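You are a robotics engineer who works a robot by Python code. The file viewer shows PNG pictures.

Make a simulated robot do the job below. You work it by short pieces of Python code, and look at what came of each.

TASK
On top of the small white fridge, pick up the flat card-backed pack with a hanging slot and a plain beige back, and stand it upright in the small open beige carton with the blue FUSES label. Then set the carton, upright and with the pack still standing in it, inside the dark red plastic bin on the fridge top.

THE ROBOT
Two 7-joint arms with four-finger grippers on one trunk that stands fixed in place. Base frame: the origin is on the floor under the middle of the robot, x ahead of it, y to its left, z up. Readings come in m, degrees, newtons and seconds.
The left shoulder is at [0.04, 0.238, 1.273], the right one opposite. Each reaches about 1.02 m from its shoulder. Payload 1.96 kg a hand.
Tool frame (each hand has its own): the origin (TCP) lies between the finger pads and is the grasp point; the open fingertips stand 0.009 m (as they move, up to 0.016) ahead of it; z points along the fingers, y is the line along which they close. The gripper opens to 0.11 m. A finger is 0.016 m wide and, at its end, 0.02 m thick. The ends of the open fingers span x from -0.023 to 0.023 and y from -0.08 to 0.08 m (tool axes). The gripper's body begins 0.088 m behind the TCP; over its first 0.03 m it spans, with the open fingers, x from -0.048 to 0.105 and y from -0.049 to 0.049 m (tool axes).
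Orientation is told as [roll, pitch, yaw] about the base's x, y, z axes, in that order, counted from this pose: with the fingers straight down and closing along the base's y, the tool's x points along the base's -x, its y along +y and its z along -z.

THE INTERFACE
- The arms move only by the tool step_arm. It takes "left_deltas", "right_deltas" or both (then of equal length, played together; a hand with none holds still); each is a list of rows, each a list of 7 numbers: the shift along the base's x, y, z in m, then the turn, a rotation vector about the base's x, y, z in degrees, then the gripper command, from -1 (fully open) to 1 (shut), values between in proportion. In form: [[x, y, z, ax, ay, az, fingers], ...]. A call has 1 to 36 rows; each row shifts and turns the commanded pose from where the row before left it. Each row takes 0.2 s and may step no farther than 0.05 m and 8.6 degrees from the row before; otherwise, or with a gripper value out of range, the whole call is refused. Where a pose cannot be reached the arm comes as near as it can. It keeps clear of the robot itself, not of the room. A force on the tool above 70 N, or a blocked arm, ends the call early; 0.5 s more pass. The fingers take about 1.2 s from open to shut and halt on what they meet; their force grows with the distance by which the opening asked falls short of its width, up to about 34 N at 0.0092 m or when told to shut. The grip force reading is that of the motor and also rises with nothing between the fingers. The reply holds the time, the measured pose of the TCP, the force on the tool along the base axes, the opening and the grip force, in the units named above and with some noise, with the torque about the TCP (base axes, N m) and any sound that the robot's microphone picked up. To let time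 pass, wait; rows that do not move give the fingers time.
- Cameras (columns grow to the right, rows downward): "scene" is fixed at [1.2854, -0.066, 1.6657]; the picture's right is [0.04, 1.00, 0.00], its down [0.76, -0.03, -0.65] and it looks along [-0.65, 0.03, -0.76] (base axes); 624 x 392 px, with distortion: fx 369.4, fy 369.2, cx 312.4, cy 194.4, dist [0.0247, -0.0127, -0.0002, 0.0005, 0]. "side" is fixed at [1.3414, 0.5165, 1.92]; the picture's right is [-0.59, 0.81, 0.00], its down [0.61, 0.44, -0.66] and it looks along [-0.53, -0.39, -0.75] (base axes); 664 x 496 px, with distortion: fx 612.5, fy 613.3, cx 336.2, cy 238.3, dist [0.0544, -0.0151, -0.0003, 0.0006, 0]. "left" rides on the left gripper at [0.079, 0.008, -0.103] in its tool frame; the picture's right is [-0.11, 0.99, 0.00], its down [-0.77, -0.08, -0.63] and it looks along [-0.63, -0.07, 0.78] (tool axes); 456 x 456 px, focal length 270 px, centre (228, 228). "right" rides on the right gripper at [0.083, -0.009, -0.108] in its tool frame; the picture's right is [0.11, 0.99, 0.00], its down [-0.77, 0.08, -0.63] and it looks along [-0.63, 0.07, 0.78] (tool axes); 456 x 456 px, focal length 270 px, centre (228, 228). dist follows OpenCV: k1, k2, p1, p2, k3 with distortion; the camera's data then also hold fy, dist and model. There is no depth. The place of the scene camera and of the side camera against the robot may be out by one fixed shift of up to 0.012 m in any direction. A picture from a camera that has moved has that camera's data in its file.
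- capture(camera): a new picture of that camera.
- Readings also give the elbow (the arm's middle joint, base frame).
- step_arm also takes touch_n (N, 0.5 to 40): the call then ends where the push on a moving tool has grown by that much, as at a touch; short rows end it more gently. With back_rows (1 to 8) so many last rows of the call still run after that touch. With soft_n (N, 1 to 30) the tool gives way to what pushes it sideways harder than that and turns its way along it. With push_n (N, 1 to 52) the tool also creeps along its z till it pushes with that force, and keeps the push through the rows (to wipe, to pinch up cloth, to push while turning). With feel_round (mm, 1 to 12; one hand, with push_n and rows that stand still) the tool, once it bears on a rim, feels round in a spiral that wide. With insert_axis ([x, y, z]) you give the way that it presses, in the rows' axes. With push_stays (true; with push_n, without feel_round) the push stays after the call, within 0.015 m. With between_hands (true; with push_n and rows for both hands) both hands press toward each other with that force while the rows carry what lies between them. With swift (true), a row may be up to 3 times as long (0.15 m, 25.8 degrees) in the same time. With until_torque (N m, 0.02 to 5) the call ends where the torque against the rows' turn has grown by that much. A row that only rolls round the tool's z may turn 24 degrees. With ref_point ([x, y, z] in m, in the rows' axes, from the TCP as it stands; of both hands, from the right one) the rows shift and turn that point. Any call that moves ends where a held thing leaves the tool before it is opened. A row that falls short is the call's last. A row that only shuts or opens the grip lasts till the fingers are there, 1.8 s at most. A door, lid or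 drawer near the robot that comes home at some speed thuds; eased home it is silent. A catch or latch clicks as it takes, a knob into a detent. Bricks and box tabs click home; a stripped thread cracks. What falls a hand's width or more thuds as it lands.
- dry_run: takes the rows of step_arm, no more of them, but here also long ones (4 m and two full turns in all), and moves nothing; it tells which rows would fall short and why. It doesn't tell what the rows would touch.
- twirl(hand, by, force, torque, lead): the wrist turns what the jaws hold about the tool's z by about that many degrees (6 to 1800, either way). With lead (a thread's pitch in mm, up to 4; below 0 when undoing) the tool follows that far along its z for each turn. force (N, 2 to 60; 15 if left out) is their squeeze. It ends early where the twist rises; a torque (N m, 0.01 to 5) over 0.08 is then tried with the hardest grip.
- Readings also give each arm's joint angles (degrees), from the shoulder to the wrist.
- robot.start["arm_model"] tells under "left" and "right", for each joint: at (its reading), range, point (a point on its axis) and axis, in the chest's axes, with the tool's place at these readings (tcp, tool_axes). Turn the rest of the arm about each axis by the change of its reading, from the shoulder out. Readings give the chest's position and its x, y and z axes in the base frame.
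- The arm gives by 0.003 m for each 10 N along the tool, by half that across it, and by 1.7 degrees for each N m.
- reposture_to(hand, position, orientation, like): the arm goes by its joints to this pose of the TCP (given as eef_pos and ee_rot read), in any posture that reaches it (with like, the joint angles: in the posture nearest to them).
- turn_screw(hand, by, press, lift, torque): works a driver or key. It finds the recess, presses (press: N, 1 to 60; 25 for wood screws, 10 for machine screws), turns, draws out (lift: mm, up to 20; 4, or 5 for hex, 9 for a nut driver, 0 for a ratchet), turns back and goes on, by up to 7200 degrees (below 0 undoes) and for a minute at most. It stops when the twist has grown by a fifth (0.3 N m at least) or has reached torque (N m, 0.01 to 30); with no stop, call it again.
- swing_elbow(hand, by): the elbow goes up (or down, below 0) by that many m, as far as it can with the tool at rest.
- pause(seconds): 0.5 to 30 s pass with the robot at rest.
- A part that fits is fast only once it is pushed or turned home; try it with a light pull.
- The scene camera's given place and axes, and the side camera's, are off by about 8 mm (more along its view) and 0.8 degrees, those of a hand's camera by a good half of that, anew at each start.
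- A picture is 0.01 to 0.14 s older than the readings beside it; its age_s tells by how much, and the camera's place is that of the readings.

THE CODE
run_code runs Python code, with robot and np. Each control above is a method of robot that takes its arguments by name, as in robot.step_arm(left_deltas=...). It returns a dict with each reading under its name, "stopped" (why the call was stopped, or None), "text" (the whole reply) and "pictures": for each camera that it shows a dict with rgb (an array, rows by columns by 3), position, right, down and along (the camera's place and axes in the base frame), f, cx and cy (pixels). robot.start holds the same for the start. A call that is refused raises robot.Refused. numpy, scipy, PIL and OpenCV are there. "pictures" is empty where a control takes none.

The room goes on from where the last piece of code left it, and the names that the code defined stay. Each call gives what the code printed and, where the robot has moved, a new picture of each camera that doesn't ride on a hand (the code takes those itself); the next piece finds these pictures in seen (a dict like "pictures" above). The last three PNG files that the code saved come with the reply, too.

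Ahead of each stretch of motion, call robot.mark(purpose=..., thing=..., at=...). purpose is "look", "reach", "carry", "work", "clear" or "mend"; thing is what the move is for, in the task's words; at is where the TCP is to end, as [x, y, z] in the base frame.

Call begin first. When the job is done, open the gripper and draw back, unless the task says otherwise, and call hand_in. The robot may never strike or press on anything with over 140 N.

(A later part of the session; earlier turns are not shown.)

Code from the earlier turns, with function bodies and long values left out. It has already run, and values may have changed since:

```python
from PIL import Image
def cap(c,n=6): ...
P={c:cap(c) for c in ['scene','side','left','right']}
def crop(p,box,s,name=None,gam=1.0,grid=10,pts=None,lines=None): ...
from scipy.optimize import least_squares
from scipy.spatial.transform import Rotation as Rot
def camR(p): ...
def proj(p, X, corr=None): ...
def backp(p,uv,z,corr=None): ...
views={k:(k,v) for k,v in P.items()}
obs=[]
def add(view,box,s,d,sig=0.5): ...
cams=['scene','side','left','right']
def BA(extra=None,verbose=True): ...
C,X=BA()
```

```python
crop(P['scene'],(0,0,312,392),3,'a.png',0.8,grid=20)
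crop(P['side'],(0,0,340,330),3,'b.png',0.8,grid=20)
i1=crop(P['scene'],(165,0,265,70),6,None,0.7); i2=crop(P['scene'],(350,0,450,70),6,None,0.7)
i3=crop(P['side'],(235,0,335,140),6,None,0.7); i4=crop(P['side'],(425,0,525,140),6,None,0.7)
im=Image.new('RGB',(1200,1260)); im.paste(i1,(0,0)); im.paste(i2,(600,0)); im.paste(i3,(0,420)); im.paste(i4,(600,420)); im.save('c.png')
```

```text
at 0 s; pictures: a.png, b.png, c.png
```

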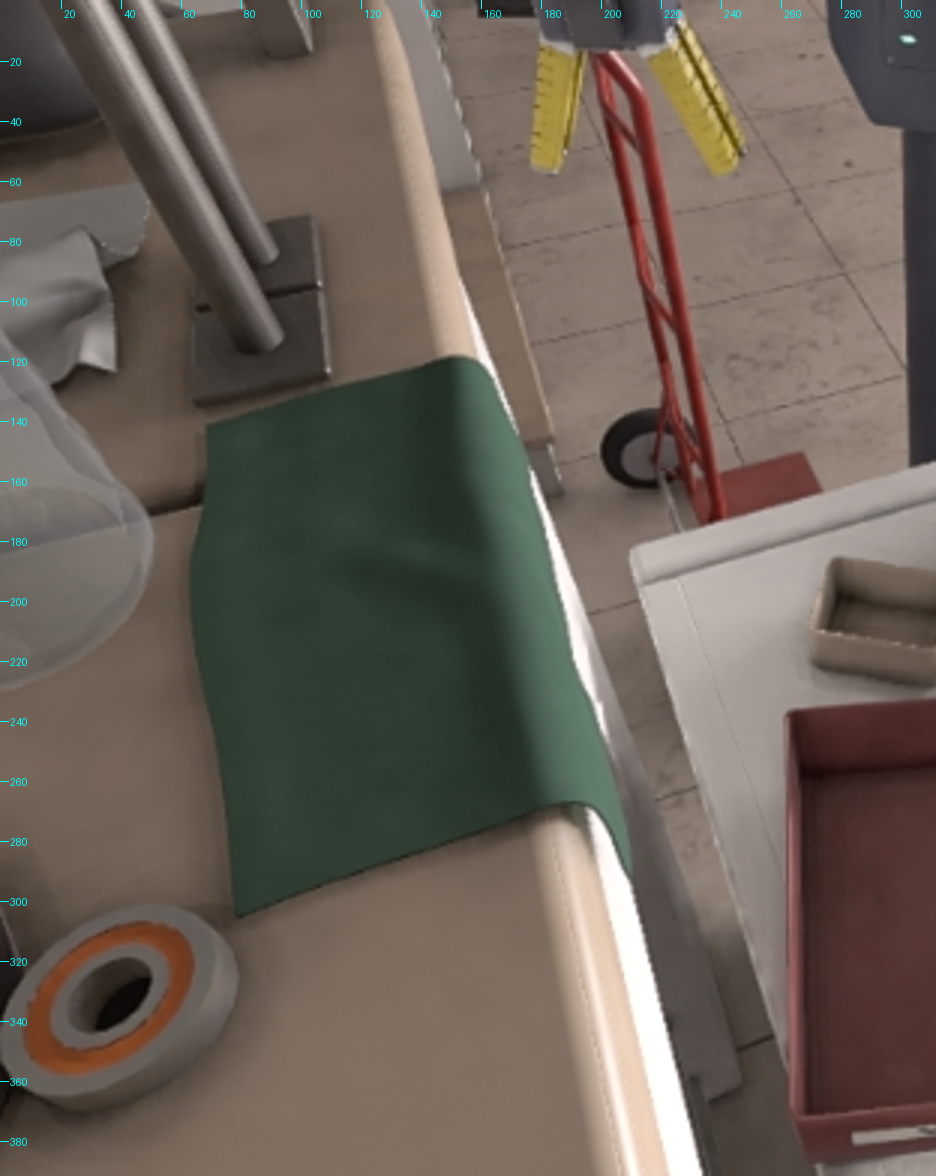

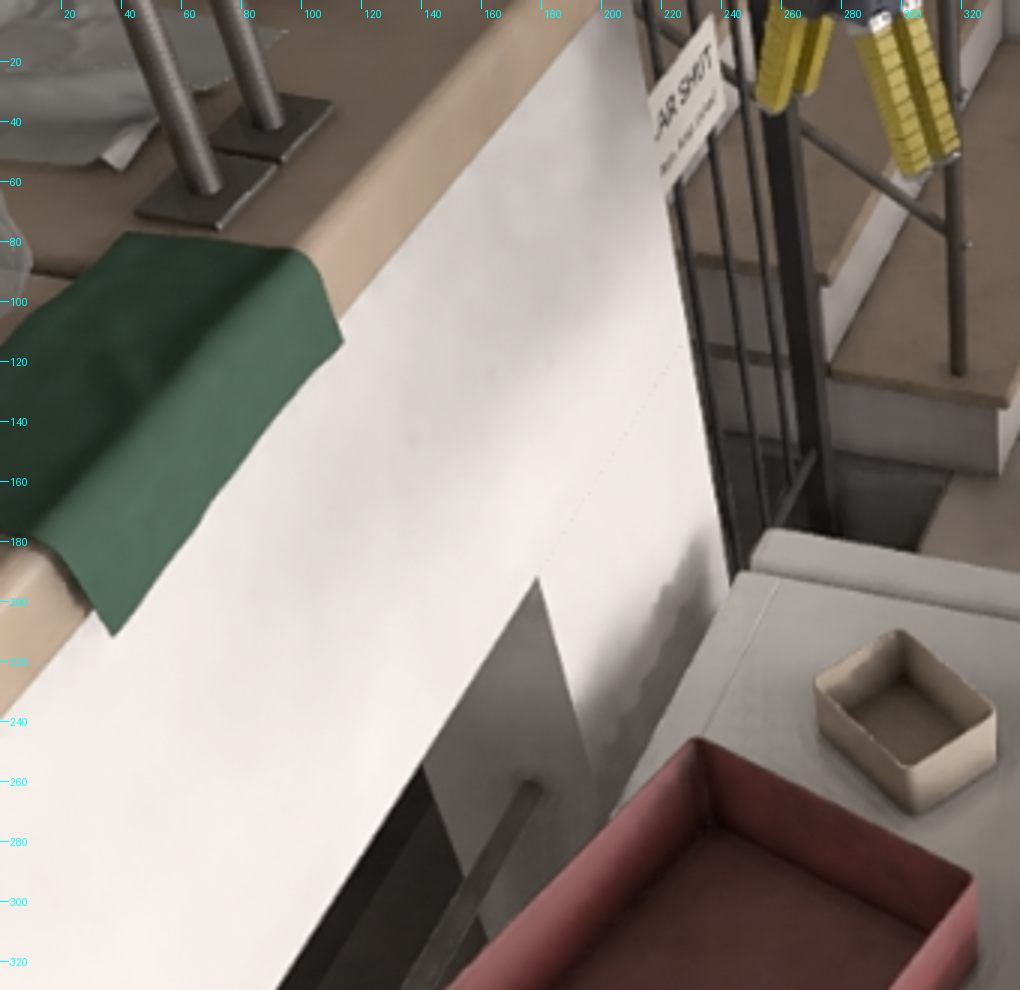

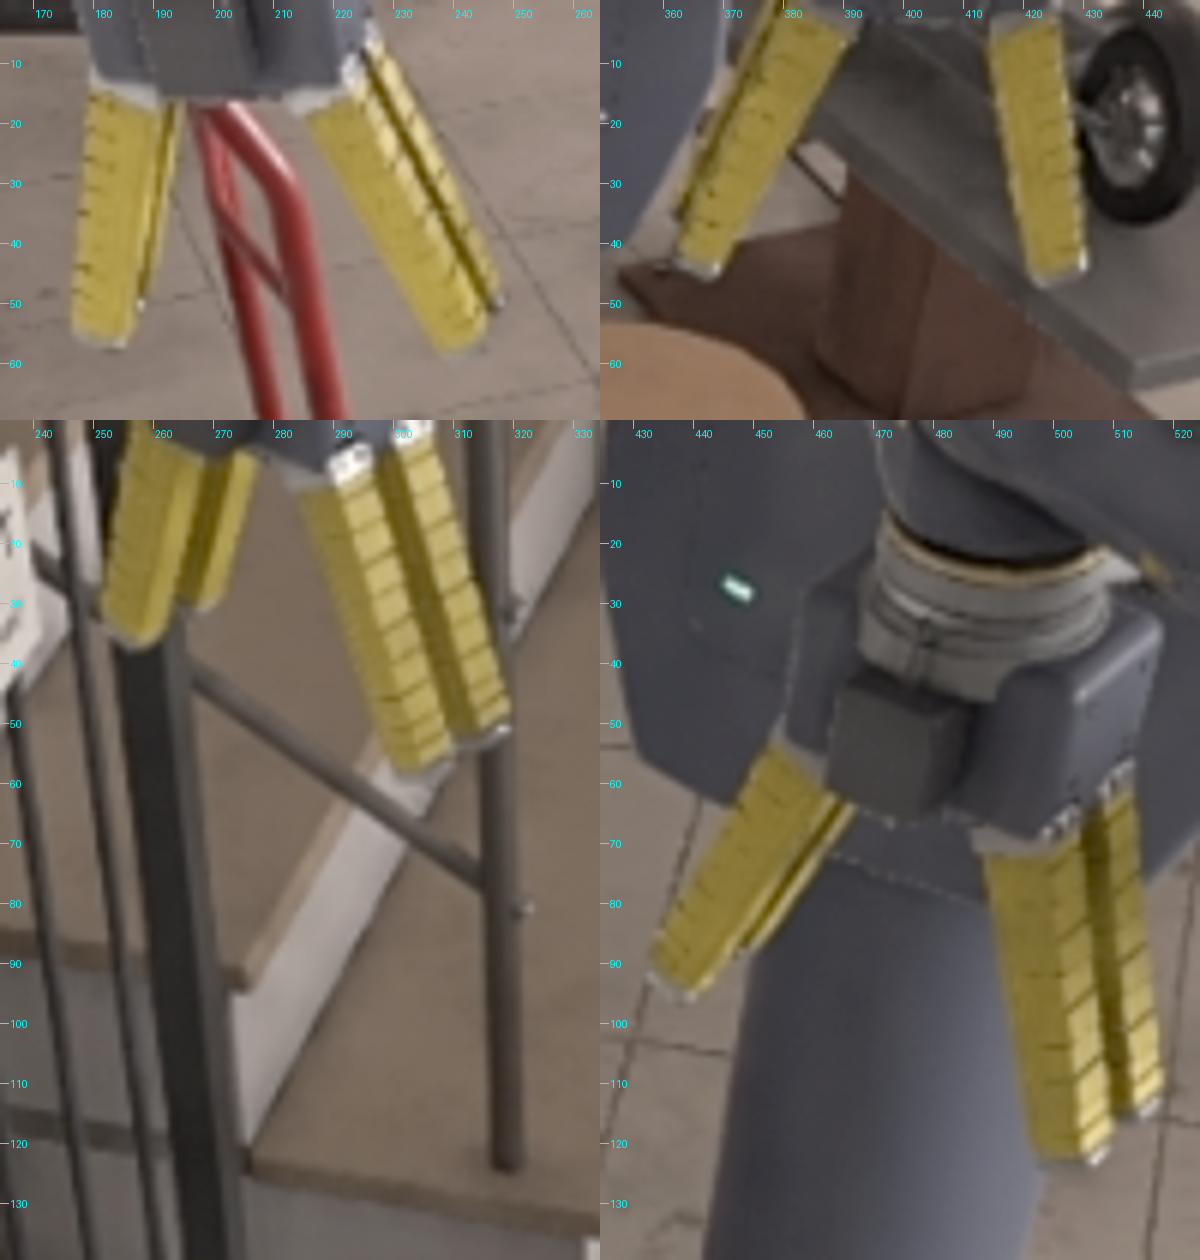

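```python
def tri(lst,x0=(.6,0,.9)):
    s=least_squares(lambda q:np.concatenate([proj(views[v][1],q,C[views[v][0]])[0]-np.array(uv) for v,uv in lst]),x0)
    return s.x,np.abs(s.fun).max().round(2)
def cc(box,s,xy): return (box[0]+xy[0]/s,box[1]+xy[1]/s)
Z=(0,0)
print('cloth near inner',tri([('scene',cc(Z,3,(206,425))),('side',cc(Z,3,(125,232)))]))
print('cloth far hang',tri([('scene',cc(Z,3,(631,880))),('side',cc(Z,3,(114,636)))]))
print('cloth near edge',tri([('scene',cc(Z,3,(462,355))),('side',cc(Z,3,(297,250)))]))
print('cloth far edge',tri([('scene',cc(Z,3,(570,801))),('side',cc(Z,3,(45,540)))]))
print('plate',tri([('scene',cc(Z,3,(330,373))),('side',cc(Z,3,(219,224)))]))
print('plate2',tri([('scene',cc(Z,3,(313,216))),('side',cc(Z,3,(333,103)))]))
print('post',tri([('scene',cc(Z,3,(257,338))),('side',cc(Z,3,(205,186)))]))
print('post2',tri([('scene',cc(Z,3,(255,250))),('side',cc(Z,3,(268,122)))]))
print('seam -y',tri([('scene',cc((195,125),4,(123,272))),('side',cc((120,160),4,(559,133))),('right',cc((170,30),4,(179,460)))]))
print('seam +y',tri([('left',cc(Z,3,(648,178))),('side',cc((120,160),4,(1300,262)))]))
print('carton bottom FP',tri([('scene',cc((260,135),8,(415,752))),('side',cc((262,200),12,(510,875)))]))
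print('carton bottom FM',tri([('scene',cc((260,135),8,(85,697))),('side',cc((262,200),12,(128,520)))]))
print('carton bottom NP',tri([('left',cc((90,100),7,(503,682))),('side',cc((262,200),12,(848,652)))]))
print('label corner M',tri([('right',cc((270,85),7,(195,567))),('scene',cc((260,135),8,(165,512)))]))
print('bin inner NM',tri([('scene',cc((195,125),4,(290,534))),('side',cc((120,160),4,(468,458)))]))
print('bin inner FM',tri([('left',cc(Z,3,(523,958))),('right',cc((170,30),4,(385,1122)))]))
def Rrpy(rpy): return Rot.from_euler('xyz',rpy,degrees=True).as_matrix()@np.diag([-1.,1,-1])
st=robot.start
RL=Rrpy(st['left_ee_rot']); pL=np.array(st['left_eef_pos'])
for nm,a,b in [('tip -y inner',(716,273),(690,997)),('tip -y outer',(677,260),(650,977)),('tip +y inner',(1032,280),(1040,1155)),('tip +y outer',(1076,276),(1085,1160)),('root -y inner',(838,45),(825,790)),('root +y inner',(990,40),(983,850))]:
    q,e=tri([('scene',cc((350,0),6,(a[0]-600,a[1]))),('side',cc((425,0),6,(b[0]-600,b[1]-420)))],(.44,.15,1.23))
    print(nm,RL.T@(q-pL),e)
```

```text
cloth near inner (array([ 0.9553, -0.3311,  1.371 ]), np.float64(1.16))
cloth far hang (array([ 1.113 , -0.1605,  1.3103]), np.float64(0.31))
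cloth near edge (array([ 0.9165, -0.2453,  1.3735]), np.float64(0.63))
cloth far edge (array([ 1.1179, -0.1649,  1.3707]), np.float64(0.32))
plate (array([ 0.9254, -0.2948,  1.3725]), np.float64(0.09))
plate2 (array([ 0.815 , -0.3375,  1.3743]), np.float64(0.53))
post (array([ 0.9071, -0.3284,  1.3745]), np.float64(1.39))
post2 (array([ 0.8488, -0.3492,  1.377 ]), np.float64(1.86))
seam -y (array([ 0.5676, -0.2979,  0.8361]), np.float64(0.32))
seam +y (array([0.396 , 0.1402, 0.8439]), np.float64(2.1))
carton bottom FP (array([ 0.7026, -0.0486,  0.8386]), np.float64(0.19))
carton bottom FM (array([ 0.6804, -0.1601,  0.8428]), np.float64(0.11))
carton bottom NP (array([ 0.6258, -0.0267,  0.8437]), np.float64(0.16))
label corner M (array([ 0.6011, -0.1354,  0.846 ]), np.float64(0.05))
bin inner NM (array([ 0.7994, -0.1611,  0.8495]), np.float64(0.69))
bin inner FM (array([ 1.0807, -0.1405,  0.848 ]), np.float64(0.32))
tip -y inner [-0.0248 -0.0644  0.019 ] 0.07
tip -y outer [-0.0259 -0.0794  0.0159] 0.87
tip +y inner [-0.0215  0.0608  0.0204] 0.08
tip +y outer [-0.0231  0.0758  0.0154] 0.78
root -y inner [-0.0235 -0.0309 -0.0682] 0.16
root +y inner [-0.0256  0.0233 -0.0719] 0.08
at 0 s; pictures: none, as the robot has not moved
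```

```python
print('wall floor corner',backp(P['right'],np.array(cc((170,30),4,(87,92))),0,C['right']))
for uv in [(125,0),(140,50),(150,100)]: print('ledge',backp(P['scene'],np.array(uv),1.36,C['scene']))
e0=np.array([0.9165,-0.2453]); ed=np.array([0.2014,0.0804]); ed/=np.linalg.norm(ed); en=np.array([-ed[1],ed[0]])
for uv in [(632/3,20/3),(680/3,290/3),(728/3,590/3)]:
    for off in (0,-.02):
        s=least_squares(lambda q:proj(P['side'],np.r_[e0+ed*q[0]+en*off,q[1]],C['side'])[0]-uv,[-.3,1.])
        print('wall end',off,e0+ed*s.x[0]+en*off,s.x[1])
AM=st['arm_model']; chest=np.array(st['chest position'])
def fk(h,q):
    m=AM[h]; R=np.eye(3); t=np.zeros(3); pts=[]
    for i in range(7):
        p=np.array(m['point'][i]); a=np.array(m['axis'][i]); a=a/np.linalg.norm(a)
        pts.append(R@p+t+chest)
        Ri=Rot.from_rotvec(a*np.radians(q[i]-m['at'][i])).as_matrix()
        t=t+R@(p-Ri@p); R=R@Ri
    return R@np.array(m['tcp'])+t+chest, R@np.array(m['tool_axes']).T, np.array(pts)
print(fk('right',st['right_joint angles'])[:2], Rrpy(st['right_ee_rot']))
r=robot.dry_run(right_deltas=[[0.05,0.1,-0.1,0,0,-20,-1]])
print(r)
```

```text
wall floor corner [ 0.5133 -0.4249  0.    ]
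ledge [ 0.5421 -0.3972  1.36  ]
ledge [ 0.7274 -0.3187  1.36  ]
ledge [ 0.8589 -0.2695  1.36  ]
wall end 0 [ 0.5402 -0.3955] 1.2861436564158004
wall end -0.02 [ 0.5109 -0.4287] 1.2631266263632455
wall end 0 [ 0.5368 -0.3969] 1.0659788994062274
wall end -0.02 [ 0.5075 -0.4301] 1.0349316812425675
wall end 0 [ 0.5406 -0.3954] 0.7453769973668333
wall end -0.02 [ 0.5113 -0.4286] 0.7026362928471712
(array([ 0.4492, -0.2747,  1.2236]), array([[-0.9973,  0.0728,  0.    ],
       [ 0.0728,  0.9973,  0.0008],
       [ 0.0001,  0.0008, -1.    ]])) [[-0.9971  0.0767 -0.0001]
 [ 0.0767  0.9971 -0.0017]
 [ 0.     -0.0017 -1.    ]]
{'stopped': None, 'text': 'every row is in reach', 'every row is in reach': '', 'pictures': {}}
at 0 s; pictures: scene, side
```

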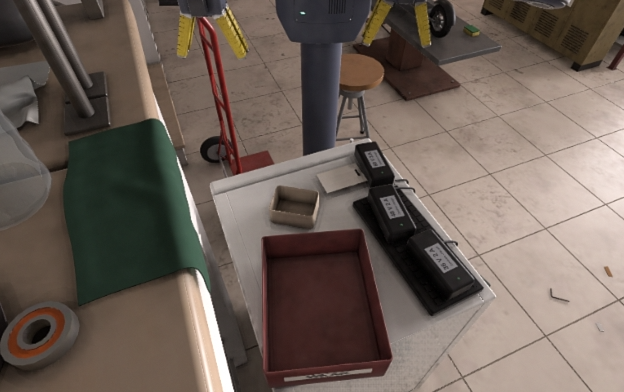

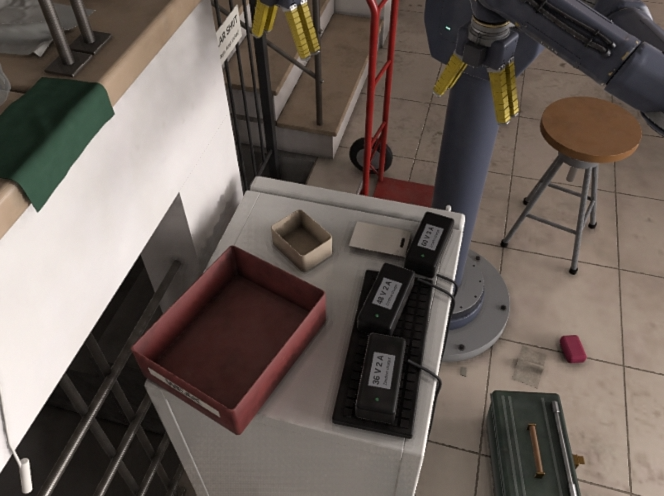

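```python
from scipy.spatial.transform import Slerp
from scipy.interpolate import CubicSpline
last=dict(st)
def pose(r=None,h='left'):
    r=r or last
    return np.array(r[h+'_eef_pos'],float),Rrpy(r[h+'_ee_rot'])
def gcmd(w): return float(np.clip(1-2*w/0.11,-1,1))
def rows_from(ps,Rs,gs):
    return [[*(ps[i]-ps[i-1]),*np.degrees(Rot.from_matrix(Rs[i]@Rs[i-1].T).as_rotvec()),float(gs[i])] for i in range(1,len(ps))]
def ease(n):
    t=np.linspace(0,1,n+1); return 0.5*(1-np.cos(np.pi*t))
def slerp(R0,R1,s):
    v=Rot.from_matrix(R1@R0.T).as_rotvec(); return Rot.from_rotvec(v*s).as_matrix()@R0
def line(p0,R0,p1,R1,n,g0,g1=None):
    s=ease(n); g1=g0 if g1 is None else g1
    return rows_from([p0+(p1-p0)*k for k in s],[slerp(R0,R1,k) for k in s],[g0+(g1-g0)*k for k in s])
def chk(rows):
    a=np.array(rows); return len(a),np.linalg.norm(a[:,:3],axis=1).max().round(4),np.linalg.norm(a[:,3:6],axis=1).max().round(2)
def dirv(deg): return np.array([np.cos(np.radians(deg)),np.sin(np.radians(deg)),0])
up=np.array([0,0,1.])
def Rtool(yaw,tilt):
    # tilt>0: fingers point toward direction `yaw` (away from the camera side); tilt<0: toward the camera side
    d=dirv(yaw); t=np.radians(tilt)
    z=-np.cos(t)*up+np.sin(t)*d; x=-np.cos(t)*d-np.sin(t)*up
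    return np.array([x,np.cross(z,x),z]).T
p0,R0=pose()
yawP=111.3; a=15
Rg=Rtool(yawP,-a); pg=(X['A']+X['B'])/2+0.090*dirv(yawP); pg[2]=0.868
ppre=pg-0.105*Rg[:,2]
Rp=Rtool(-12.2,90-a-8); pp=np.array([0.672,-0.097,1.02])
Rc=Rtool(77.8,0); pc=np.array([0.611,-0.0845,0.885]); pb=np.array([0.84,-0.05,0.99])
way=[(p0,R0),(ppre,Rg),(pg,Rg),(pg+[0,0,.12],Rg),(pp,Rp),(pp-[0,0,.08],Rp),(pc+[-.03,0,.1],Rc),(pc,Rc),(pc+[0,0,.11],Rc),(pb,Rc),(pb-[0,0,.1],Rc)]
print(robot.dry_run(left_deltas=rows_from([w[0] for w in way],[w[1] for w in way],[-1]*len(way)))['text'])
def ik(h,q,p,R,it=30):
    q=np.array(q,float)
    for _ in range(it):
        f=lambda q:(lambda a:np.r_[p-a[0],0.3*Rot.from_matrix(R@a[1].T).as_rotvec()])(fk(h,q))
        e=f(q)
        if np.abs(e).max()<1e-5: break
        J=np.array([(e-f(q+np.eye(7)[i]*.01))/.01 for i in range(7)]).T
        q+=np.linalg.pinv(J)@e
    return q
q=st['left_joint angles']
for (pa,Ra),(pb_,Rb) in zip(way[:-1],way[1:]):
    for s in np.linspace(0,1,12)[1:]: q=ik('left',q,pa+(pb_-pa)*s,slerp(Ra,Rb,s))
    print(q.round(0),fk('left',q)[2][3],fk('left',q)[2][5])
```

```text
left hand would fall short: row 4, 5, 6, 9, 10 (row 4: joint 3, 5 at its end (1 is at the shoulder); short by 0.024 m and 17.0 degrees; no clear posture reaches the last pose from here)
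[  54.   30.  -55.  117. -158.  125.  -41.] [0.3705 0.4387 1.0548] [0.4964 0.1471 1.1896]
[  45.   26.  -57.  109. -163.  115.  -41.] [0.3418 0.4113 0.9974] [0.5063 0.1218 1.0881]
[  57.   27.  -56.  115. -158.  127.  -40.] [0.391  0.4146 1.0665] [0.5063 0.1218 1.2081]
[  90.    6. -116.  104. -194.   93.  -95.] [0.4827 0.2571 1.2602] [ 0.467  -0.0527  1.1091]
[  83.    5. -120.   98. -201.   90.  -91.] [0.4771 0.2468 1.2001] [ 0.467  -0.0527  1.0291]
[  74.    4.  -76.   84. -152.  126.  -71.] [0.4681 0.2369 1.158 ] [ 0.581  -0.0845  1.2129]
[  66.    2.  -76.   72. -155.  116.  -74.] [0.4486 0.2197 1.1022] [ 0.611  -0.0845  1.1129]
[  76.    3.  -75.   77. -151.  125.  -75.] [0.4714 0.2269 1.172 ] [ 0.611  -0.0845  1.2229]
[ -3140.   3217.   7695.  -2149.  -4425.   8899. -10666.] [0.4535 0.087  1.3204] [ 0.7784 -0.0251  1.3511]
[ 20064.  12803.   1280.   8992. -18577.  25283. -42227.] [0.4513 0.0746 1.2591] [ 0.7384 -0.0834  1.1511]
at 0 s; pictures: scene, side
```

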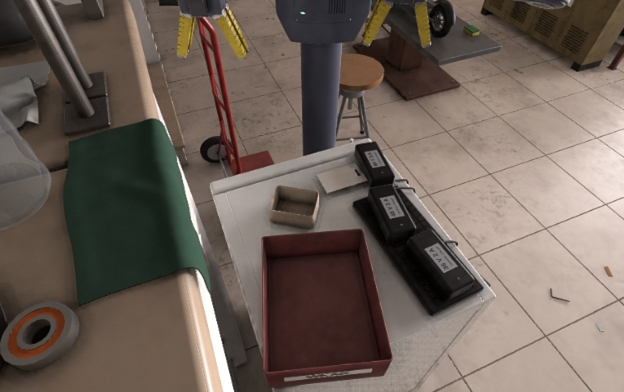

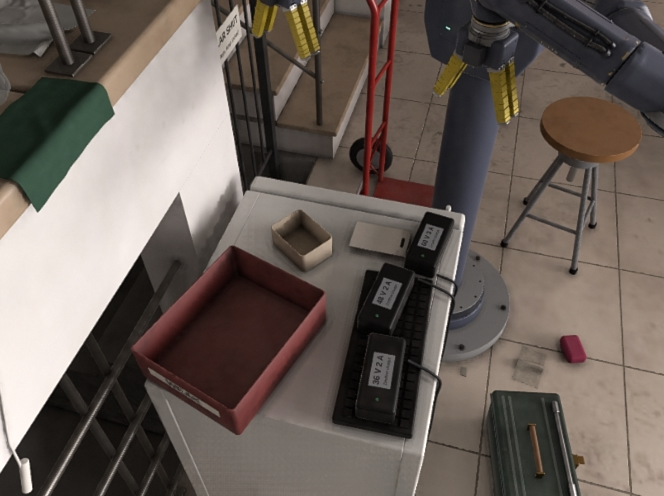

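```python
def ikb(h,q0,p,R,elz=None,w=1e-3):
    rg=np.array(AM[h]['range']); q0=np.clip(np.array(q0,float),rg[:,0]+.1,rg[:,1]-.1)
    def f(q):
        a=fk(h,q); r=np.r_[p-a[0],0.3*Rot.from_matrix(R@a[1].T).as_rotvec(),w*np.radians(q-q0)]
        if elz is not None: r=np.r_[r,0.03*(a[2][3][2]-elz)]
        return r
    s=least_squares(f,q0,bounds=(rg[:,0],rg[:,1]),x_scale=50,xtol=1e-6,ftol=1e-6,max_nfev=60)
    return s.x,np.linalg.norm(s.fun[:6])
def Rflip(R): return R@np.diag([-1.,-1,1])
def show(h,q0,p,R,zs=(0.95,1.05,1.15,1.25,1.35,1.45,1.55)):
    for z in zs:
        q,e=ikb(h,q0,p,R,z); print('  ',z,q.round(0),round(e,4),fk(h,q)[2][3])
for tilt in (67,50):
    print('left place',tilt); show('left',[80,20,-90,100,-160,100,-90],pp-[0,0,.08],Rtool(-12.2,tilt))
    print('right place',tilt); show('right',[80,20,-90,100,-160,100,30],pp-[0,0,.08],Rflip(Rtool(-12.2,tilt)))
print('right grasp'); show('right',[60,10,-70,80,-150,120,-90],pg,Rflip(Rg))
```

```text
left place 67
   0.95 [ 106.  -18. -147.   93. -164.   71.  -57.] 0.0559 [0.4466 0.0856 1.3598]
   1.05 [ 106.  -18. -147.   93. -164.   71.  -57.] 0.0559 [0.4466 0.0857 1.3599]
   1.15 [ 106.  -18. -147.   93. -164.   71.  -57.] 0.0559 [0.4466 0.0857 1.36  ]
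   1.25 [ 106.  -18. -147.   93. -164.   71.  -57.] 0.0559 [0.4465 0.0857 1.3601]
   1.35 [ 106.  -18. -147.   93. -164.   71.  -57.] 0.0559 [0.4465 0.0857 1.3602]
   1.45 [ 106.  -18. -147.   93. -164.   71.  -57.] 0.0559 [0.4465 0.0857 1.3603]
   1.55 [ 106.  -18. -147.   93. -164.   71.  -57.] 0.0559 [0.4465 0.0858 1.3605]
right place 67
   0.95 [ 105.   -3. -147.  103. -164.   89.  121.] 0.0572 [ 0.4727 -0.1966  1.3605]
   1.05 [ 105.   -3. -147.  103. -164.   89.  121.] 0.0572 [ 0.4727 -0.1966  1.3606]
   1.15 [ 105.   -3. -147.  103. -164.   89.  121.] 0.0572 [ 0.4727 -0.1967  1.3607]
   1.25 [ 105.   -3. -147.  103. -164.   89.  121.] 0.0572 [ 0.4726 -0.1967  1.3608]
   1.35 [ 105.   -3. -147.  103. -164.   89.  121.] 0.0572 [ 0.4726 -0.1967  1.3609]
   1.45 [ 105.   -3. -147.  103. -164.   89.  121.] 0.0572 [ 0.4726 -0.1968  1.3609]
   1.55 [ 105.   -3. -147.  103. -164.   89.  121.] 0.0572 [ 0.4726 -0.1968  1.361 ]
left place 50
   0.95 [ 100.   -4. -134.   96. -164.   66.  -75.] 0.0013 [0.477  0.1874 1.3254]
   1.05 [ 100.   -4. -134.   96. -164.   66.  -75.] 0.001 [0.4767 0.1862 1.3266]
   1.15 [ 100.   -4. -134.   96. -164.   66.  -74.] 0.0006 [0.4764 0.185  1.3279]
   1.25 [ 100.   -4. -135.   96. -164.   66.  -74.] 0.0003 [0.4761 0.1838 1.3292]
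   1.35 [ 102.   -6. -137.   96. -163.   64.  -70.] 0.0 [0.4732 0.1731 1.3392]
   1.45 [ 108.  -13. -147.   96. -160.   56.  -56.] 0.0001 [0.4552 0.1227 1.3755]
   1.55 [ 108.  -13. -147.   96. -160.   56.  -56.] 0.0002 [0.4551 0.1227 1.3756]
right place 50
   0.95 [ 105.    7. -143.  106. -164.   78.  118.] 0.0009 [ 0.4737 -0.2703  1.3585]
   1.05 [ 105.    7. -143.  107. -164.   78.  118.] 0.0007 [ 0.4737 -0.2696  1.359 ]
   1.15 [ 105.    7. -143.  107. -164.   78.  118.] 0.0005 [ 0.4736 -0.269   1.3596]
   1.25 [ 105.    7. -143.  107. -164.   78.  118.] 0.0003 [ 0.4736 -0.2684  1.3601]
   1.35 [ 105.    6. -143.  107. -164.   78.  118.] 0.0001 [ 0.4735 -0.2678  1.3606]
   1.45 [ 107.    4. -147.  107. -162.   75.  123.] 0.0001 [ 0.4715 -0.2485  1.3741]
   1.55 [ 107.    4. -147.  107. -162.   75.  123.] 0.0002 [ 0.4715 -0.2485  1.3742]
right grasp
   0.95 [  68.    2.  -90.   88. -164.  128.  -72.] 0.0001 [ 0.4512 -0.2184  1.1082]
   1.05 [  68.    2.  -90.   88. -164.  128.  -72.] 0.0 [ 0.4512 -0.2184  1.1083]
   1.15 [  74.    1.  -97.   88. -152.  118.  -63.] 0.0 [ 0.4641 -0.2159  1.1453]
   1.25 [  87.   -3. -116.   88. -125.   94.  -47.] 0.0 [ 0.4792 -0.1876  1.2386]
   1.35 [ 101.  -12. -135.   88.  -98.   68.  -38.] 0.0 [ 0.4647 -0.1227  1.3281]
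   1.45 [ 107.  -20. -147.   88.  -80.   53.  -38.] 0.0001 [ 0.4394 -0.0695  1.3675]
   1.55 [ 107.  -20. -147.   88.  -80.   53.  -38.] 0.0002 [ 0.4393 -0.0696  1.3676]
at 0 s; pictures: none, as the robot has not moved
```

```python
def ikm(h,q0,p,R,wz=None):
    # solution that keeps joints away from their ends
    rg=np.array(AM[h]['range']); q0=np.clip(np.array(q0,float),rg[:,0]+.1,rg[:,1]-.1)
    def f(q):
        a=fk(h,q); m=np.minimum(q-rg[:,0],rg[:,1]-q)
        return np.r_[p-a[0],0.3*Rot.from_matrix(R@a[1].T).as_rotvec(),1e-4*np.radians(q-q0),2e-5*np.maximum(0,30-m)]
    s=least_squares(f,q0,bounds=(rg[:,0],rg[:,1]),x_scale=50,xtol=1e-6,ftol=1e-6,max_nfev=80)
    return s.x,np.linalg.norm(s.fun[:6])
ppl=np.array([0.672,-0.097,0.945])
for yaw in (-12,-25,-40,-57):
    for tilt in (50,58,67):
        q,e=ikm('left',[90,10,-110,100,-150,80,-90],ppl,Rtool(yaw,tilt)); print('same',yaw,tilt,q.round(0),round(e,4),fk('left',q)[2][3])
print('flipped')
for q7 in (-150,0,150):
  for nm,p,R in [('pre',ppre,Rg),('grasp',pg,Rg),('place',ppl,Rtool(-12.2,67))]:
    for fl in (0,1):
        q,e=ikm('left',[70,25,-70,105,-50,-110,q7],p,Rflip(R) if fl else R)
        if e<.002: print(nm,'camtop' if fl else 'camunder',q.round(0),round(e,4),fk('left',q)[2][3])
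```

```text
same -12 50 [ 100.   -3. -134.   96. -164.   67.  -75.] 0.0 [0.4768 0.1886 1.3287]
same -12 58 [ 107.  -15. -147.   96. -164.   64.  -56.] 0.0204 [0.452  0.1083 1.3706]
same -12 67 [ 107.  -18. -147.   94. -164.   71.  -57.] 0.0541 [0.4454 0.0853 1.3645]
same -25 50 [ 101.    1. -133.   96. -164.   53.  -80.] 0.0122 [0.4786 0.2213 1.3339]
same -25 58 [ 105.   -6. -140.   95. -164.   52.  -70.] 0.0494 [0.4691 0.1742 1.3628]
same -25 67 [ 109.  -15. -147.   94. -164.   56.  -59.] 0.0868 [0.4496 0.109  1.3812]
same -40 50 [  79.   17. -103.   97. -163.   52. -126.] 0.0 [0.463  0.3386 1.1854]
same -40 58 [  63.   20.  -81.   96. -164.   52. -148.] 0.0253 [0.4213 0.3594 1.0814]
same -40 67 [  42.   16.  -56.   95. -164.   47. -172.] 0.0363 [0.3445 0.3383 0.9662]
same -57 50 [  84.   19. -109.   92. -139.   29. -143.] 0.0 [0.4649 0.3515 1.2151]
same -57 58 [  73.   22.  -97.   93. -149.   29. -147.] 0.0 [0.4416 0.3767 1.1451]
same -57 67 [  62.   24.  -85.   93. -154.   25. -152.] 0.0 [0.409  0.3873 1.0769]
flipped
pre camunder [  59.   33.  -63.  117.  107. -115. -136.] 0.0 [0.3802 0.4561 1.089 ]
pre camtop [ 114.   24. -137.  117. -101.   39. -172.] 0.0 [0.4282 0.3987 1.4157]
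grasp camunder [  45.   26.  -57.  109.   93. -115. -145.] 0.0 [0.3401 0.4094 0.9944]
grasp camtop [ 100.   20. -135.  109. -114.   39. -165.] 0.0 [0.4602 0.3716 1.3217]
place camtop [ 41.   6. -64.  98.   9. -85. -96.] 0.0 [0.3418 0.2574 0.9486]
pre camunder [ 101.   33. -118.  117. -113.   60.    0.] 0.0 [0.4237 0.454  1.3294]
pre camtop [  57.   32.  -59.  117.  108. -120.   45.] 0.0 [0.3754 0.4482 1.0719]
grasp camunder [  91.   27. -122.  109.   88.  -53. -146.] 0.0 [0.448  0.4123 1.265 ]
grasp camtop [  39.   22.  -49.  109.   94. -125.   35.] 0.0 [0.3216 0.3853 0.9631]
place camunder [ 41.   6. -64.  98.   9. -85.  84.] 0.0 [0.3399 0.2561 0.9468]
place camtop [ 52.  10. -79.  98.  16. -89. -79.] 0.0 [0.3919 0.2831 1.0069]
pre camtop [ 77.  37. -86. 117. 103. -91.  38.] 0.0 [0.4034 0.4795 1.1906]
grasp camtop [ 74.  32. -98. 109.  90. -76.  34.] 0.0 [0.4159 0.4466 1.1622]
place camunder [ 47.   8. -71.  98.  13. -87.  93.] 0.0 [0.3681 0.2729 0.9766]
at 0 s; pictures: none, as the robot has not moved
```

```python
a=12
Rg=Rflip(Rtool(yawP,-a)); pg[2]=0.868
ppre=pg-0.15*Rg[:,2]
Rp=Rflip(Rtool(-12.2,90-a-8))
Rc=Rtool(77.8,-25); Rb=Rtool(140,-25)
pc=np.array([0.611,-0.0845,0.89]); pb=np.array([0.86,-0.02,0.995])
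qpre,e=ikb('left',[85,35,-100,117,100,-75,38],ppre,Rg,1.25); print(qpre.round(0),e)
q=qpre
way=[(ppre,Rg),(pg,Rg),(pg+[0,0,.10],Rg),(pp,Rp),(pp-[0,0,.08],Rp),(pp+[-.06,0,-.03],Rp),(pc+[0,0.03,.08],Rc),(pc,Rc),(pc+[0,0,.11],Rc),(pb,Rb),(pb-[0,0,.105],Rb)]
for (pa,Ra),(pb_,Rb_) in zip(way[:-1],way[1:]):
    for s in np.linspace(0,1,8)[1:]: q,e=ikb('left',q,pa+(pb_-pa)*s,slerp(Ra,Rb_,s))
    print(q.round(0),round(e,4),fk('left',q)[2][3],fk('left',q)[2][5])
q0=np.array(st['left_joint angles'])
for s in np.linspace(0,1,11):
    p,R,pts=fk('left',q0+(qpre-q0)*s); print(round(s,1),p,R[:,2].round(2),p+R@np.array([.105,0,-.1]))
print(Rot.from_matrix(Rg@np.diag([-1.,1,-1])).as_euler('xyz',degrees=True))
```

```text
[ 87.  36. -92. 118. 110. -91.  40.] 2.8192671161367645e-06
[ 72.  31. -94. 108.  93. -84.  35.] 0.0 [0.4154 0.4382 1.1463] [0.5103 0.1111 1.0909]
[ 82.  32. -93. 113. 105. -89.  40.] 0.0 [0.4286 0.4452 1.2176] [0.5103 0.1111 1.1909]
[  97.    1. -127.  104.   41.  -92.  -28.] 0.0 [0.4818 0.2239 1.3047] [ 0.4627 -0.0517  1.098 ]
[  89.   -0. -130.   97.   34.  -91.  -25.] 0.0 [0.4812 0.2108 1.2412] [ 0.4627 -0.0517  1.018 ]
[  91.    1. -125.  111.   43. -106.  -22.] 0.0 [0.4827 0.2214 1.2631] [ 0.4027 -0.0517  1.068 ]
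[ 112.    0. -147.   84.  -20.   37.  -90.] 0.0 [0.4602 0.2234 1.4131] [0.6314 0.0396 1.1765]
[ 103.   -4. -147.   77.  -22.   33.  -87.] 0.0 [0.4754 0.1943 1.3428] [0.6314 0.0096 1.0965]
[ 114.   -2. -145.   82.  -21.   40.  -86.] 0.0 [0.4538 0.2057 1.4281] [0.6314 0.0096 1.2065]
[  96.   -8. -147.   31.  -40.   54.  -35.] 0.0 [0.4761 0.1629 1.2924] [0.7863 0.0419 1.2016]
[  80.  -12. -147.   10.  -40.   58.  -43.] 0.003 [0.4576 0.1287 1.1738] [0.7828 0.0427 1.0967]
0.0 [0.4166 0.1593 1.2342] [-0. -0. -1.] [0.312  0.1672 1.3343]
0.1 [0.3808 0.1068 1.2257] [-0.22 -0.22 -0.95] [0.2999 0.1304 1.3437]
0.2 [0.3409 0.0494 1.2463] [-0.44 -0.45 -0.77] [0.2964 0.087  1.379 ]
0.3 [ 0.3231 -0.0043  1.2949] [-0.57 -0.68 -0.47] [0.3261 0.0474 1.4303]
0.4 [ 0.3483 -0.0476  1.3502] [-0.5  -0.85 -0.13] [0.4004 0.0209 1.4669]
0.5 [ 0.4167 -0.0751  1.3799] [-0.24 -0.97  0.1 ] [0.5024 0.0146 1.455 ]
0.6 [ 0.505  -0.0821  1.3589] [ 0.11 -0.99  0.11] [0.5917 0.0315 1.3835]
0.7 [ 0.5771 -0.0658  1.2846] [ 0.4  -0.91 -0.12] [0.6304 0.0687 1.2745]
0.8 [ 0.6036 -0.0266  1.1798] [ 0.49 -0.73 -0.47] [0.6072 0.118  1.1704]
0.9 [0.5775 0.0302 1.0802] [ 0.36 -0.48 -0.8 ] [0.5424 0.1685 1.1061]
1.0 [0.5163 0.0959 1.0147] [ 0.08 -0.19 -0.98] [0.4715 0.211  1.0907]
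[  0.  -12.  -68.7]
at 0 s; pictures: none, as the robot has not moved
```

```python
wc=np.array([0.51,-0.425])
def wall_d(P3):
    d=P3[:2]-wc; s=d@ed; n=d@en
    if s>0 and n>0: return n
    if s<=0 and n<=0: return -s
    if s<=0: return np.hypot(s,n)
    return -min(s,-n)
def armclear(h,q):
    pts=fk(h,q)[2]; L=[pts[1]+(pts[3]-pts[1])*s for s in np.linspace(0,1,12)]+[pts[3]+(pts[5]-pts[3])*s for s in np.linspace(0,1,12)]
    return round(min(wall_d(p) for p in L),3)
ppr=np.array([0.665,-0.08,0.945])
for yaw in (0,15,25,33,45,60):
    for tilt in (55,62,70):
        q,e=ikm('right',[80,10,-100,100,-150,80,0],ppr,Rflip(Rtool(yaw,tilt))); print('R',yaw,tilt,q.round(0),round(e,4),fk('right',q)[2][3],armclear('right',q))
print('carton R'); show('right',[70,10,-90,80,-150,80,-50],pc+[0,-.01,0],Rflip(Rtool(77.8,28)),(1.05,1.15,1.25))
print('bin R'); show('right',[70,0,-90,40,-150,80,-50],np.array([0.855,-0.06,0.89]),Rflip(Rtool(30,28)),(1.05,1.15,1.25))
print('carton L'); show('left',[70,10,-90,80,-150,80,-50],pc,Rtool(77.8,-28),(1.05,1.15,1.25))
print('bin L'); show('left',[70,0,-90,40,-150,80,-20],np.array([0.855,-0.01,0.89]),Rtool(150,-28),(1.05,1.15,1.25))
```

```text
R 0 55 [ 109.    3. -147.  108. -164.   70.  120.] 0.0371 [ 0.4678 -0.2433  1.3892] 0.184
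R 0 62 [ 109.    0. -147.  106. -164.   75.  120.] 0.0644 [ 0.4679 -0.2203  1.3876] 0.206
R 0 70 [ 108.   -3. -147.  105. -164.   81.  119.] 0.0949 [ 0.4667 -0.193   1.3847] 0.232
R 15 55 [  98.   25. -126.  107. -164.   58.   84.] 0.0595 [ 0.4502 -0.4015  1.3101] 0.064
R 15 62 [  73.   38.  -91.  106. -164.   58.   52.] 0.0919 [ 0.3926 -0.483   1.1635] 0.081
R 15 70 [   9.  -23.   13.  107. -164.   56.  -67.] 0.0661 [ 0.1339 -0.071   0.8724] 0.261
R 25 55 [  63.   39.  -80.  108. -164.   59.   38.] 0.0393 [ 0.3686 -0.4877  1.1117] 0.097
R 25 62 [  32.   30.  -40.  108. -164.   59.    4.] 0.0517 [ 0.2723 -0.438   0.9527] 0.153
R 25 70 [  13.    3.   -8.  108. -164.   59.  -37.] 0.0401 [ 0.1736 -0.2573  0.8503] 0.216
R 33 55 [  51.   37.  -65.  109. -164.   59.   21.] 0.012 [ 0.3345 -0.4808  1.0478] 0.12
R 33 62 [  32.   29.  -40.  109. -164.   59.   -1.] 0.018 [ 0.2693 -0.4324  0.9472] 0.16
R 33 70 [  18.   13.  -19.  109. -164.   59.  -25.] 0.0091 [ 0.2032 -0.3281  0.8705] 0.211
R 45 55 [  52.   39.  -67.  106. -149.   49.    9.] 0.0 [ 0.3341 -0.4936  1.062 ] 0.104
R 45 62 [  41.   37.  -54.  106. -149.   46.    1.] 0.0 [ 0.2976 -0.4796  1.0052] 0.124
R 45 70 [  30.   31.  -39.  105. -145.   43.  -13.] 0.0 [ 0.2551 -0.4467  0.9463] 0.146
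R 60 55 [  62.   42.  -79.   99. -114.   36.  -17.] 0.0 [ 0.3544 -0.5069  1.1145] 0.069
R 60 62 [  66.   43.  -89.   98. -104.   19.  -16.] 0.0 [ 0.3561 -0.5163  1.1355] 0.065
R 60 70 [  73.   43. -103.   97. -131.   -4.   26.] 0.0 [ 0.3678 -0.5158  1.1649] 0.06
carton R
   1.05 [  53.   33.  -61.   96. -134.   88.  -52.] 0.0 [ 0.3585 -0.4535  1.0527]
   1.15 [  70.   37.  -87.   96. -115.   66.  -39.] 0.0 [ 0.3911 -0.4768  1.1465]
   1.25 [  87.   34. -114.   96.  -96.   44.  -33.] 0.0 [ 0.4211 -0.4615  1.2401]
bin R
   1.05 [  61.    3.  -40.   44. -164.   80.  -29.] 0.0 [ 0.4404 -0.2376  1.0824]
   1.15 [  72.    9.  -79.   43. -127.   64.  -13.] 0.0 [ 0.4625 -0.2759  1.1443]
   1.25 [  86.    7. -122.   43.  -82.   43.   -7.] 0.0 [ 0.4799 -0.2612  1.2235]
carton L
   1.05 [  58.   10.  -64.   77. -134.   95.  -75.] 0.0 [0.4223 0.2903 1.0544]
   1.15 [  73.   14.  -90.   77. -106.   72.  -64.] 0.0 [0.4581 0.3122 1.1452]
   1.25 [  87.   11. -114.   77.  -78.   51.  -63.] 0.0 [0.4784 0.2924 1.2354]
bin L
   1.05 [  64.   -5.  -42.   35. -164.   76.  -25.] 0.0001 [0.4461 0.1809 1.1051]
   1.15 [  72.   -0.  -77.   35. -130.   64.  -13.] 0.0 [0.4635 0.2069 1.1462]
   1.25 [  85.   -2. -124.   35.  -78.   45.   -7.] 0.0001 [0.4768 0.1945 1.2125]
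at 0 s; pictures: none, as the robot has not moved
```

```python
def route(a,yawPl,theta=8):
    Rg=Rtool(yawP,-a); ppre=pg-0.11*Rg[:,2]; tp=90-a-theta
    ppl=np.array([0.662,-0.113,0.94])
    way=[(p0,R0),(ppre,Rg),(pg,Rg),(pg+[0,-.01,.10],Rg),(np.array([.57,-.01,1.02]),Rtool(55,0)),(np.array([.61,-.07,1.03]),Rtool(0,20)),(np.array([.64,-.10,1.03]),Rtool(-40,42)),
     (ppl+[0,0,.08],Rtool(yawPl,tp)),(ppl,Rtool(yawPl,tp)),(ppl-0.07*Rtool(yawPl,tp)[:,2]+[0,0,.02],Rtool(yawPl,tp)),(np.array([.60,-.04,1.02]),Rtool(-30,30)),(np.array([.59,-.04,1.0]),Rtool(25,0)),
     (pc+[0,.03,.06],Rtool(77.8,-28)),(pc,Rtool(77.8,-28)),(pc+[0,0,.11],Rtool(77.8,-28)),(np.array([.855,-.01,1.0]),Rtool(150,-28)),(np.array([.855,-.01,.89]),Rtool(150,-28))]
    return way
for a_,y_ in [(15,-57),(20,-57),(15,-62),(10,-60)]:
    way=route(a_,y_)
    print(a_,y_,robot.dry_run(left_deltas=rows_from([w[0] for w in way],[w[1] for w in way],[-1]*len(way)))['text'])
```

```text
15 -57 every row is in reach
20 -57 every row is in reach
15 -62 every row is in reach
10 -60 every row is in reach
at 0 s; pictures: scene, side
```

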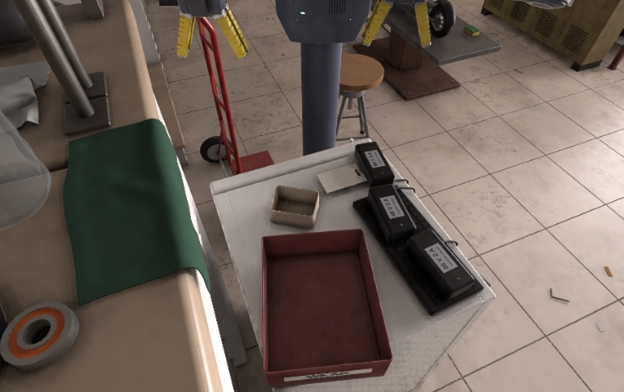

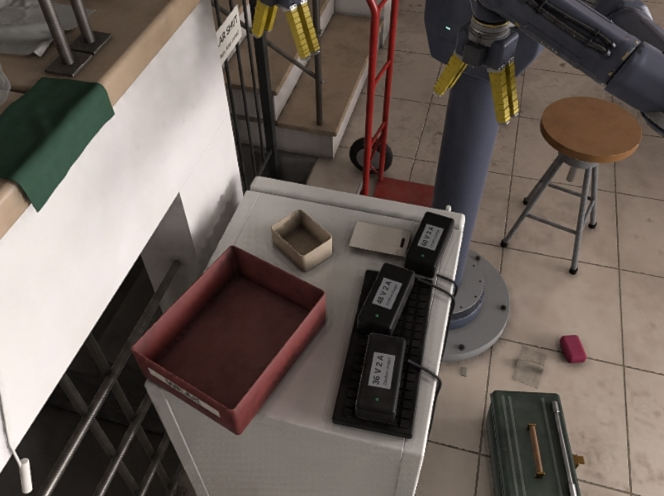

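```python
a=13
Rg=Rtool(yawP,-a); ppre=pg-0.11*Rg[:,2]
def step(rows,**k):
    global last
    r=robot.step_arm(left_deltas=[[float(v) for v in row] for row in rows],**k); last=r
    print('stopped',r['stopped'],'t',r['time_s'],'pos',r['left_eef_pos'],'rot',r['left_ee_rot'],'F',r['left_force'],'T',r['left_torque'],'w',r['left_width'],'grip',r['left_finger_force'],'q',r['left_joint angles'],'elb',r['left_elbow'])
    if 'sound' in r['text'].lower() or r['stopped']: print(r['text'][:600])
    return r
rows=line(p0,R0,ppre,Rg,23,-1); print(chk(rows))
robot.mark(purpose='reach',thing='flat card-backed pack',at=[float(v) for v in ppre])
r=step(rows)
print(r['text'])
P1={c:cap(c) for c in ['scene','side','left']}
crop(P1['left'],(0,0,456,456),3,'a.png',0.9,grid=20)
crop(P1['side'],(255,60,520,300),4,'b.png',0.7,grid=20)
crop(P1['scene'],(260,20,440,230),5,'c.png',0.7,grid=20)
```

```text
(23, np.float64(0.0196), np.float64(7.91))
stopped None t 5.1 pos [0.5198, 0.0892, 0.9757] rot [-0.3, 12.9, 111.2] F [0.3, -0.2, 0.0] T [0.0, -0.02, -0.03] w 0.1092 grip 0.0 q [62.7, 32.8, -66.2, 116.7, -147.6, 115.3, -30.9] elb [0.3902, 0.4515, 1.1057]
time_s: 5.1
left_eef_pos: [0.5198, 0.0892, 0.9757]
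left_ee_rot: [-0.3, 12.9, 111.2]
left_force: [0.3, -0.2, 0.0]
left_torque: [0.0, -0.02, -0.03]
left_width: 0.1092
left_finger_force: 0.0
left_joint angles: [62.7, 32.8, -66.2, 116.7, -147.6, 115.3, -30.9]
left_elbow: [0.3902, 0.4515, 1.1057]
right_eef_pos: [0.4505, -0.2753, 1.223]
right_ee_rot: [-0.1, 0.0, -4.4]
right_force: [0.4, -0.6, -0.3]
right_torque: [0.0, -0.01, -0.01]
right_width: 0.1101
right_finger_force: 0.0
right_joint angles: [110.1, 54.5, -85.5, 121.8, -113.4, 126.3, -150.6]
right_elbow: [0.3045, -0.5768, 1.3715]
left joints allow a turn about the tool's z of: [170.0, -220.0]
chest position: [-0.0005, 0.001, 1.2729]
chest axes: [[1.0, 0.0, 0.0], [0.0, 1.0, 0.0], [0.0, 0.0, 1.0]]
at 5 s; pictures: scene, side, a.png, b.png, c.png
```

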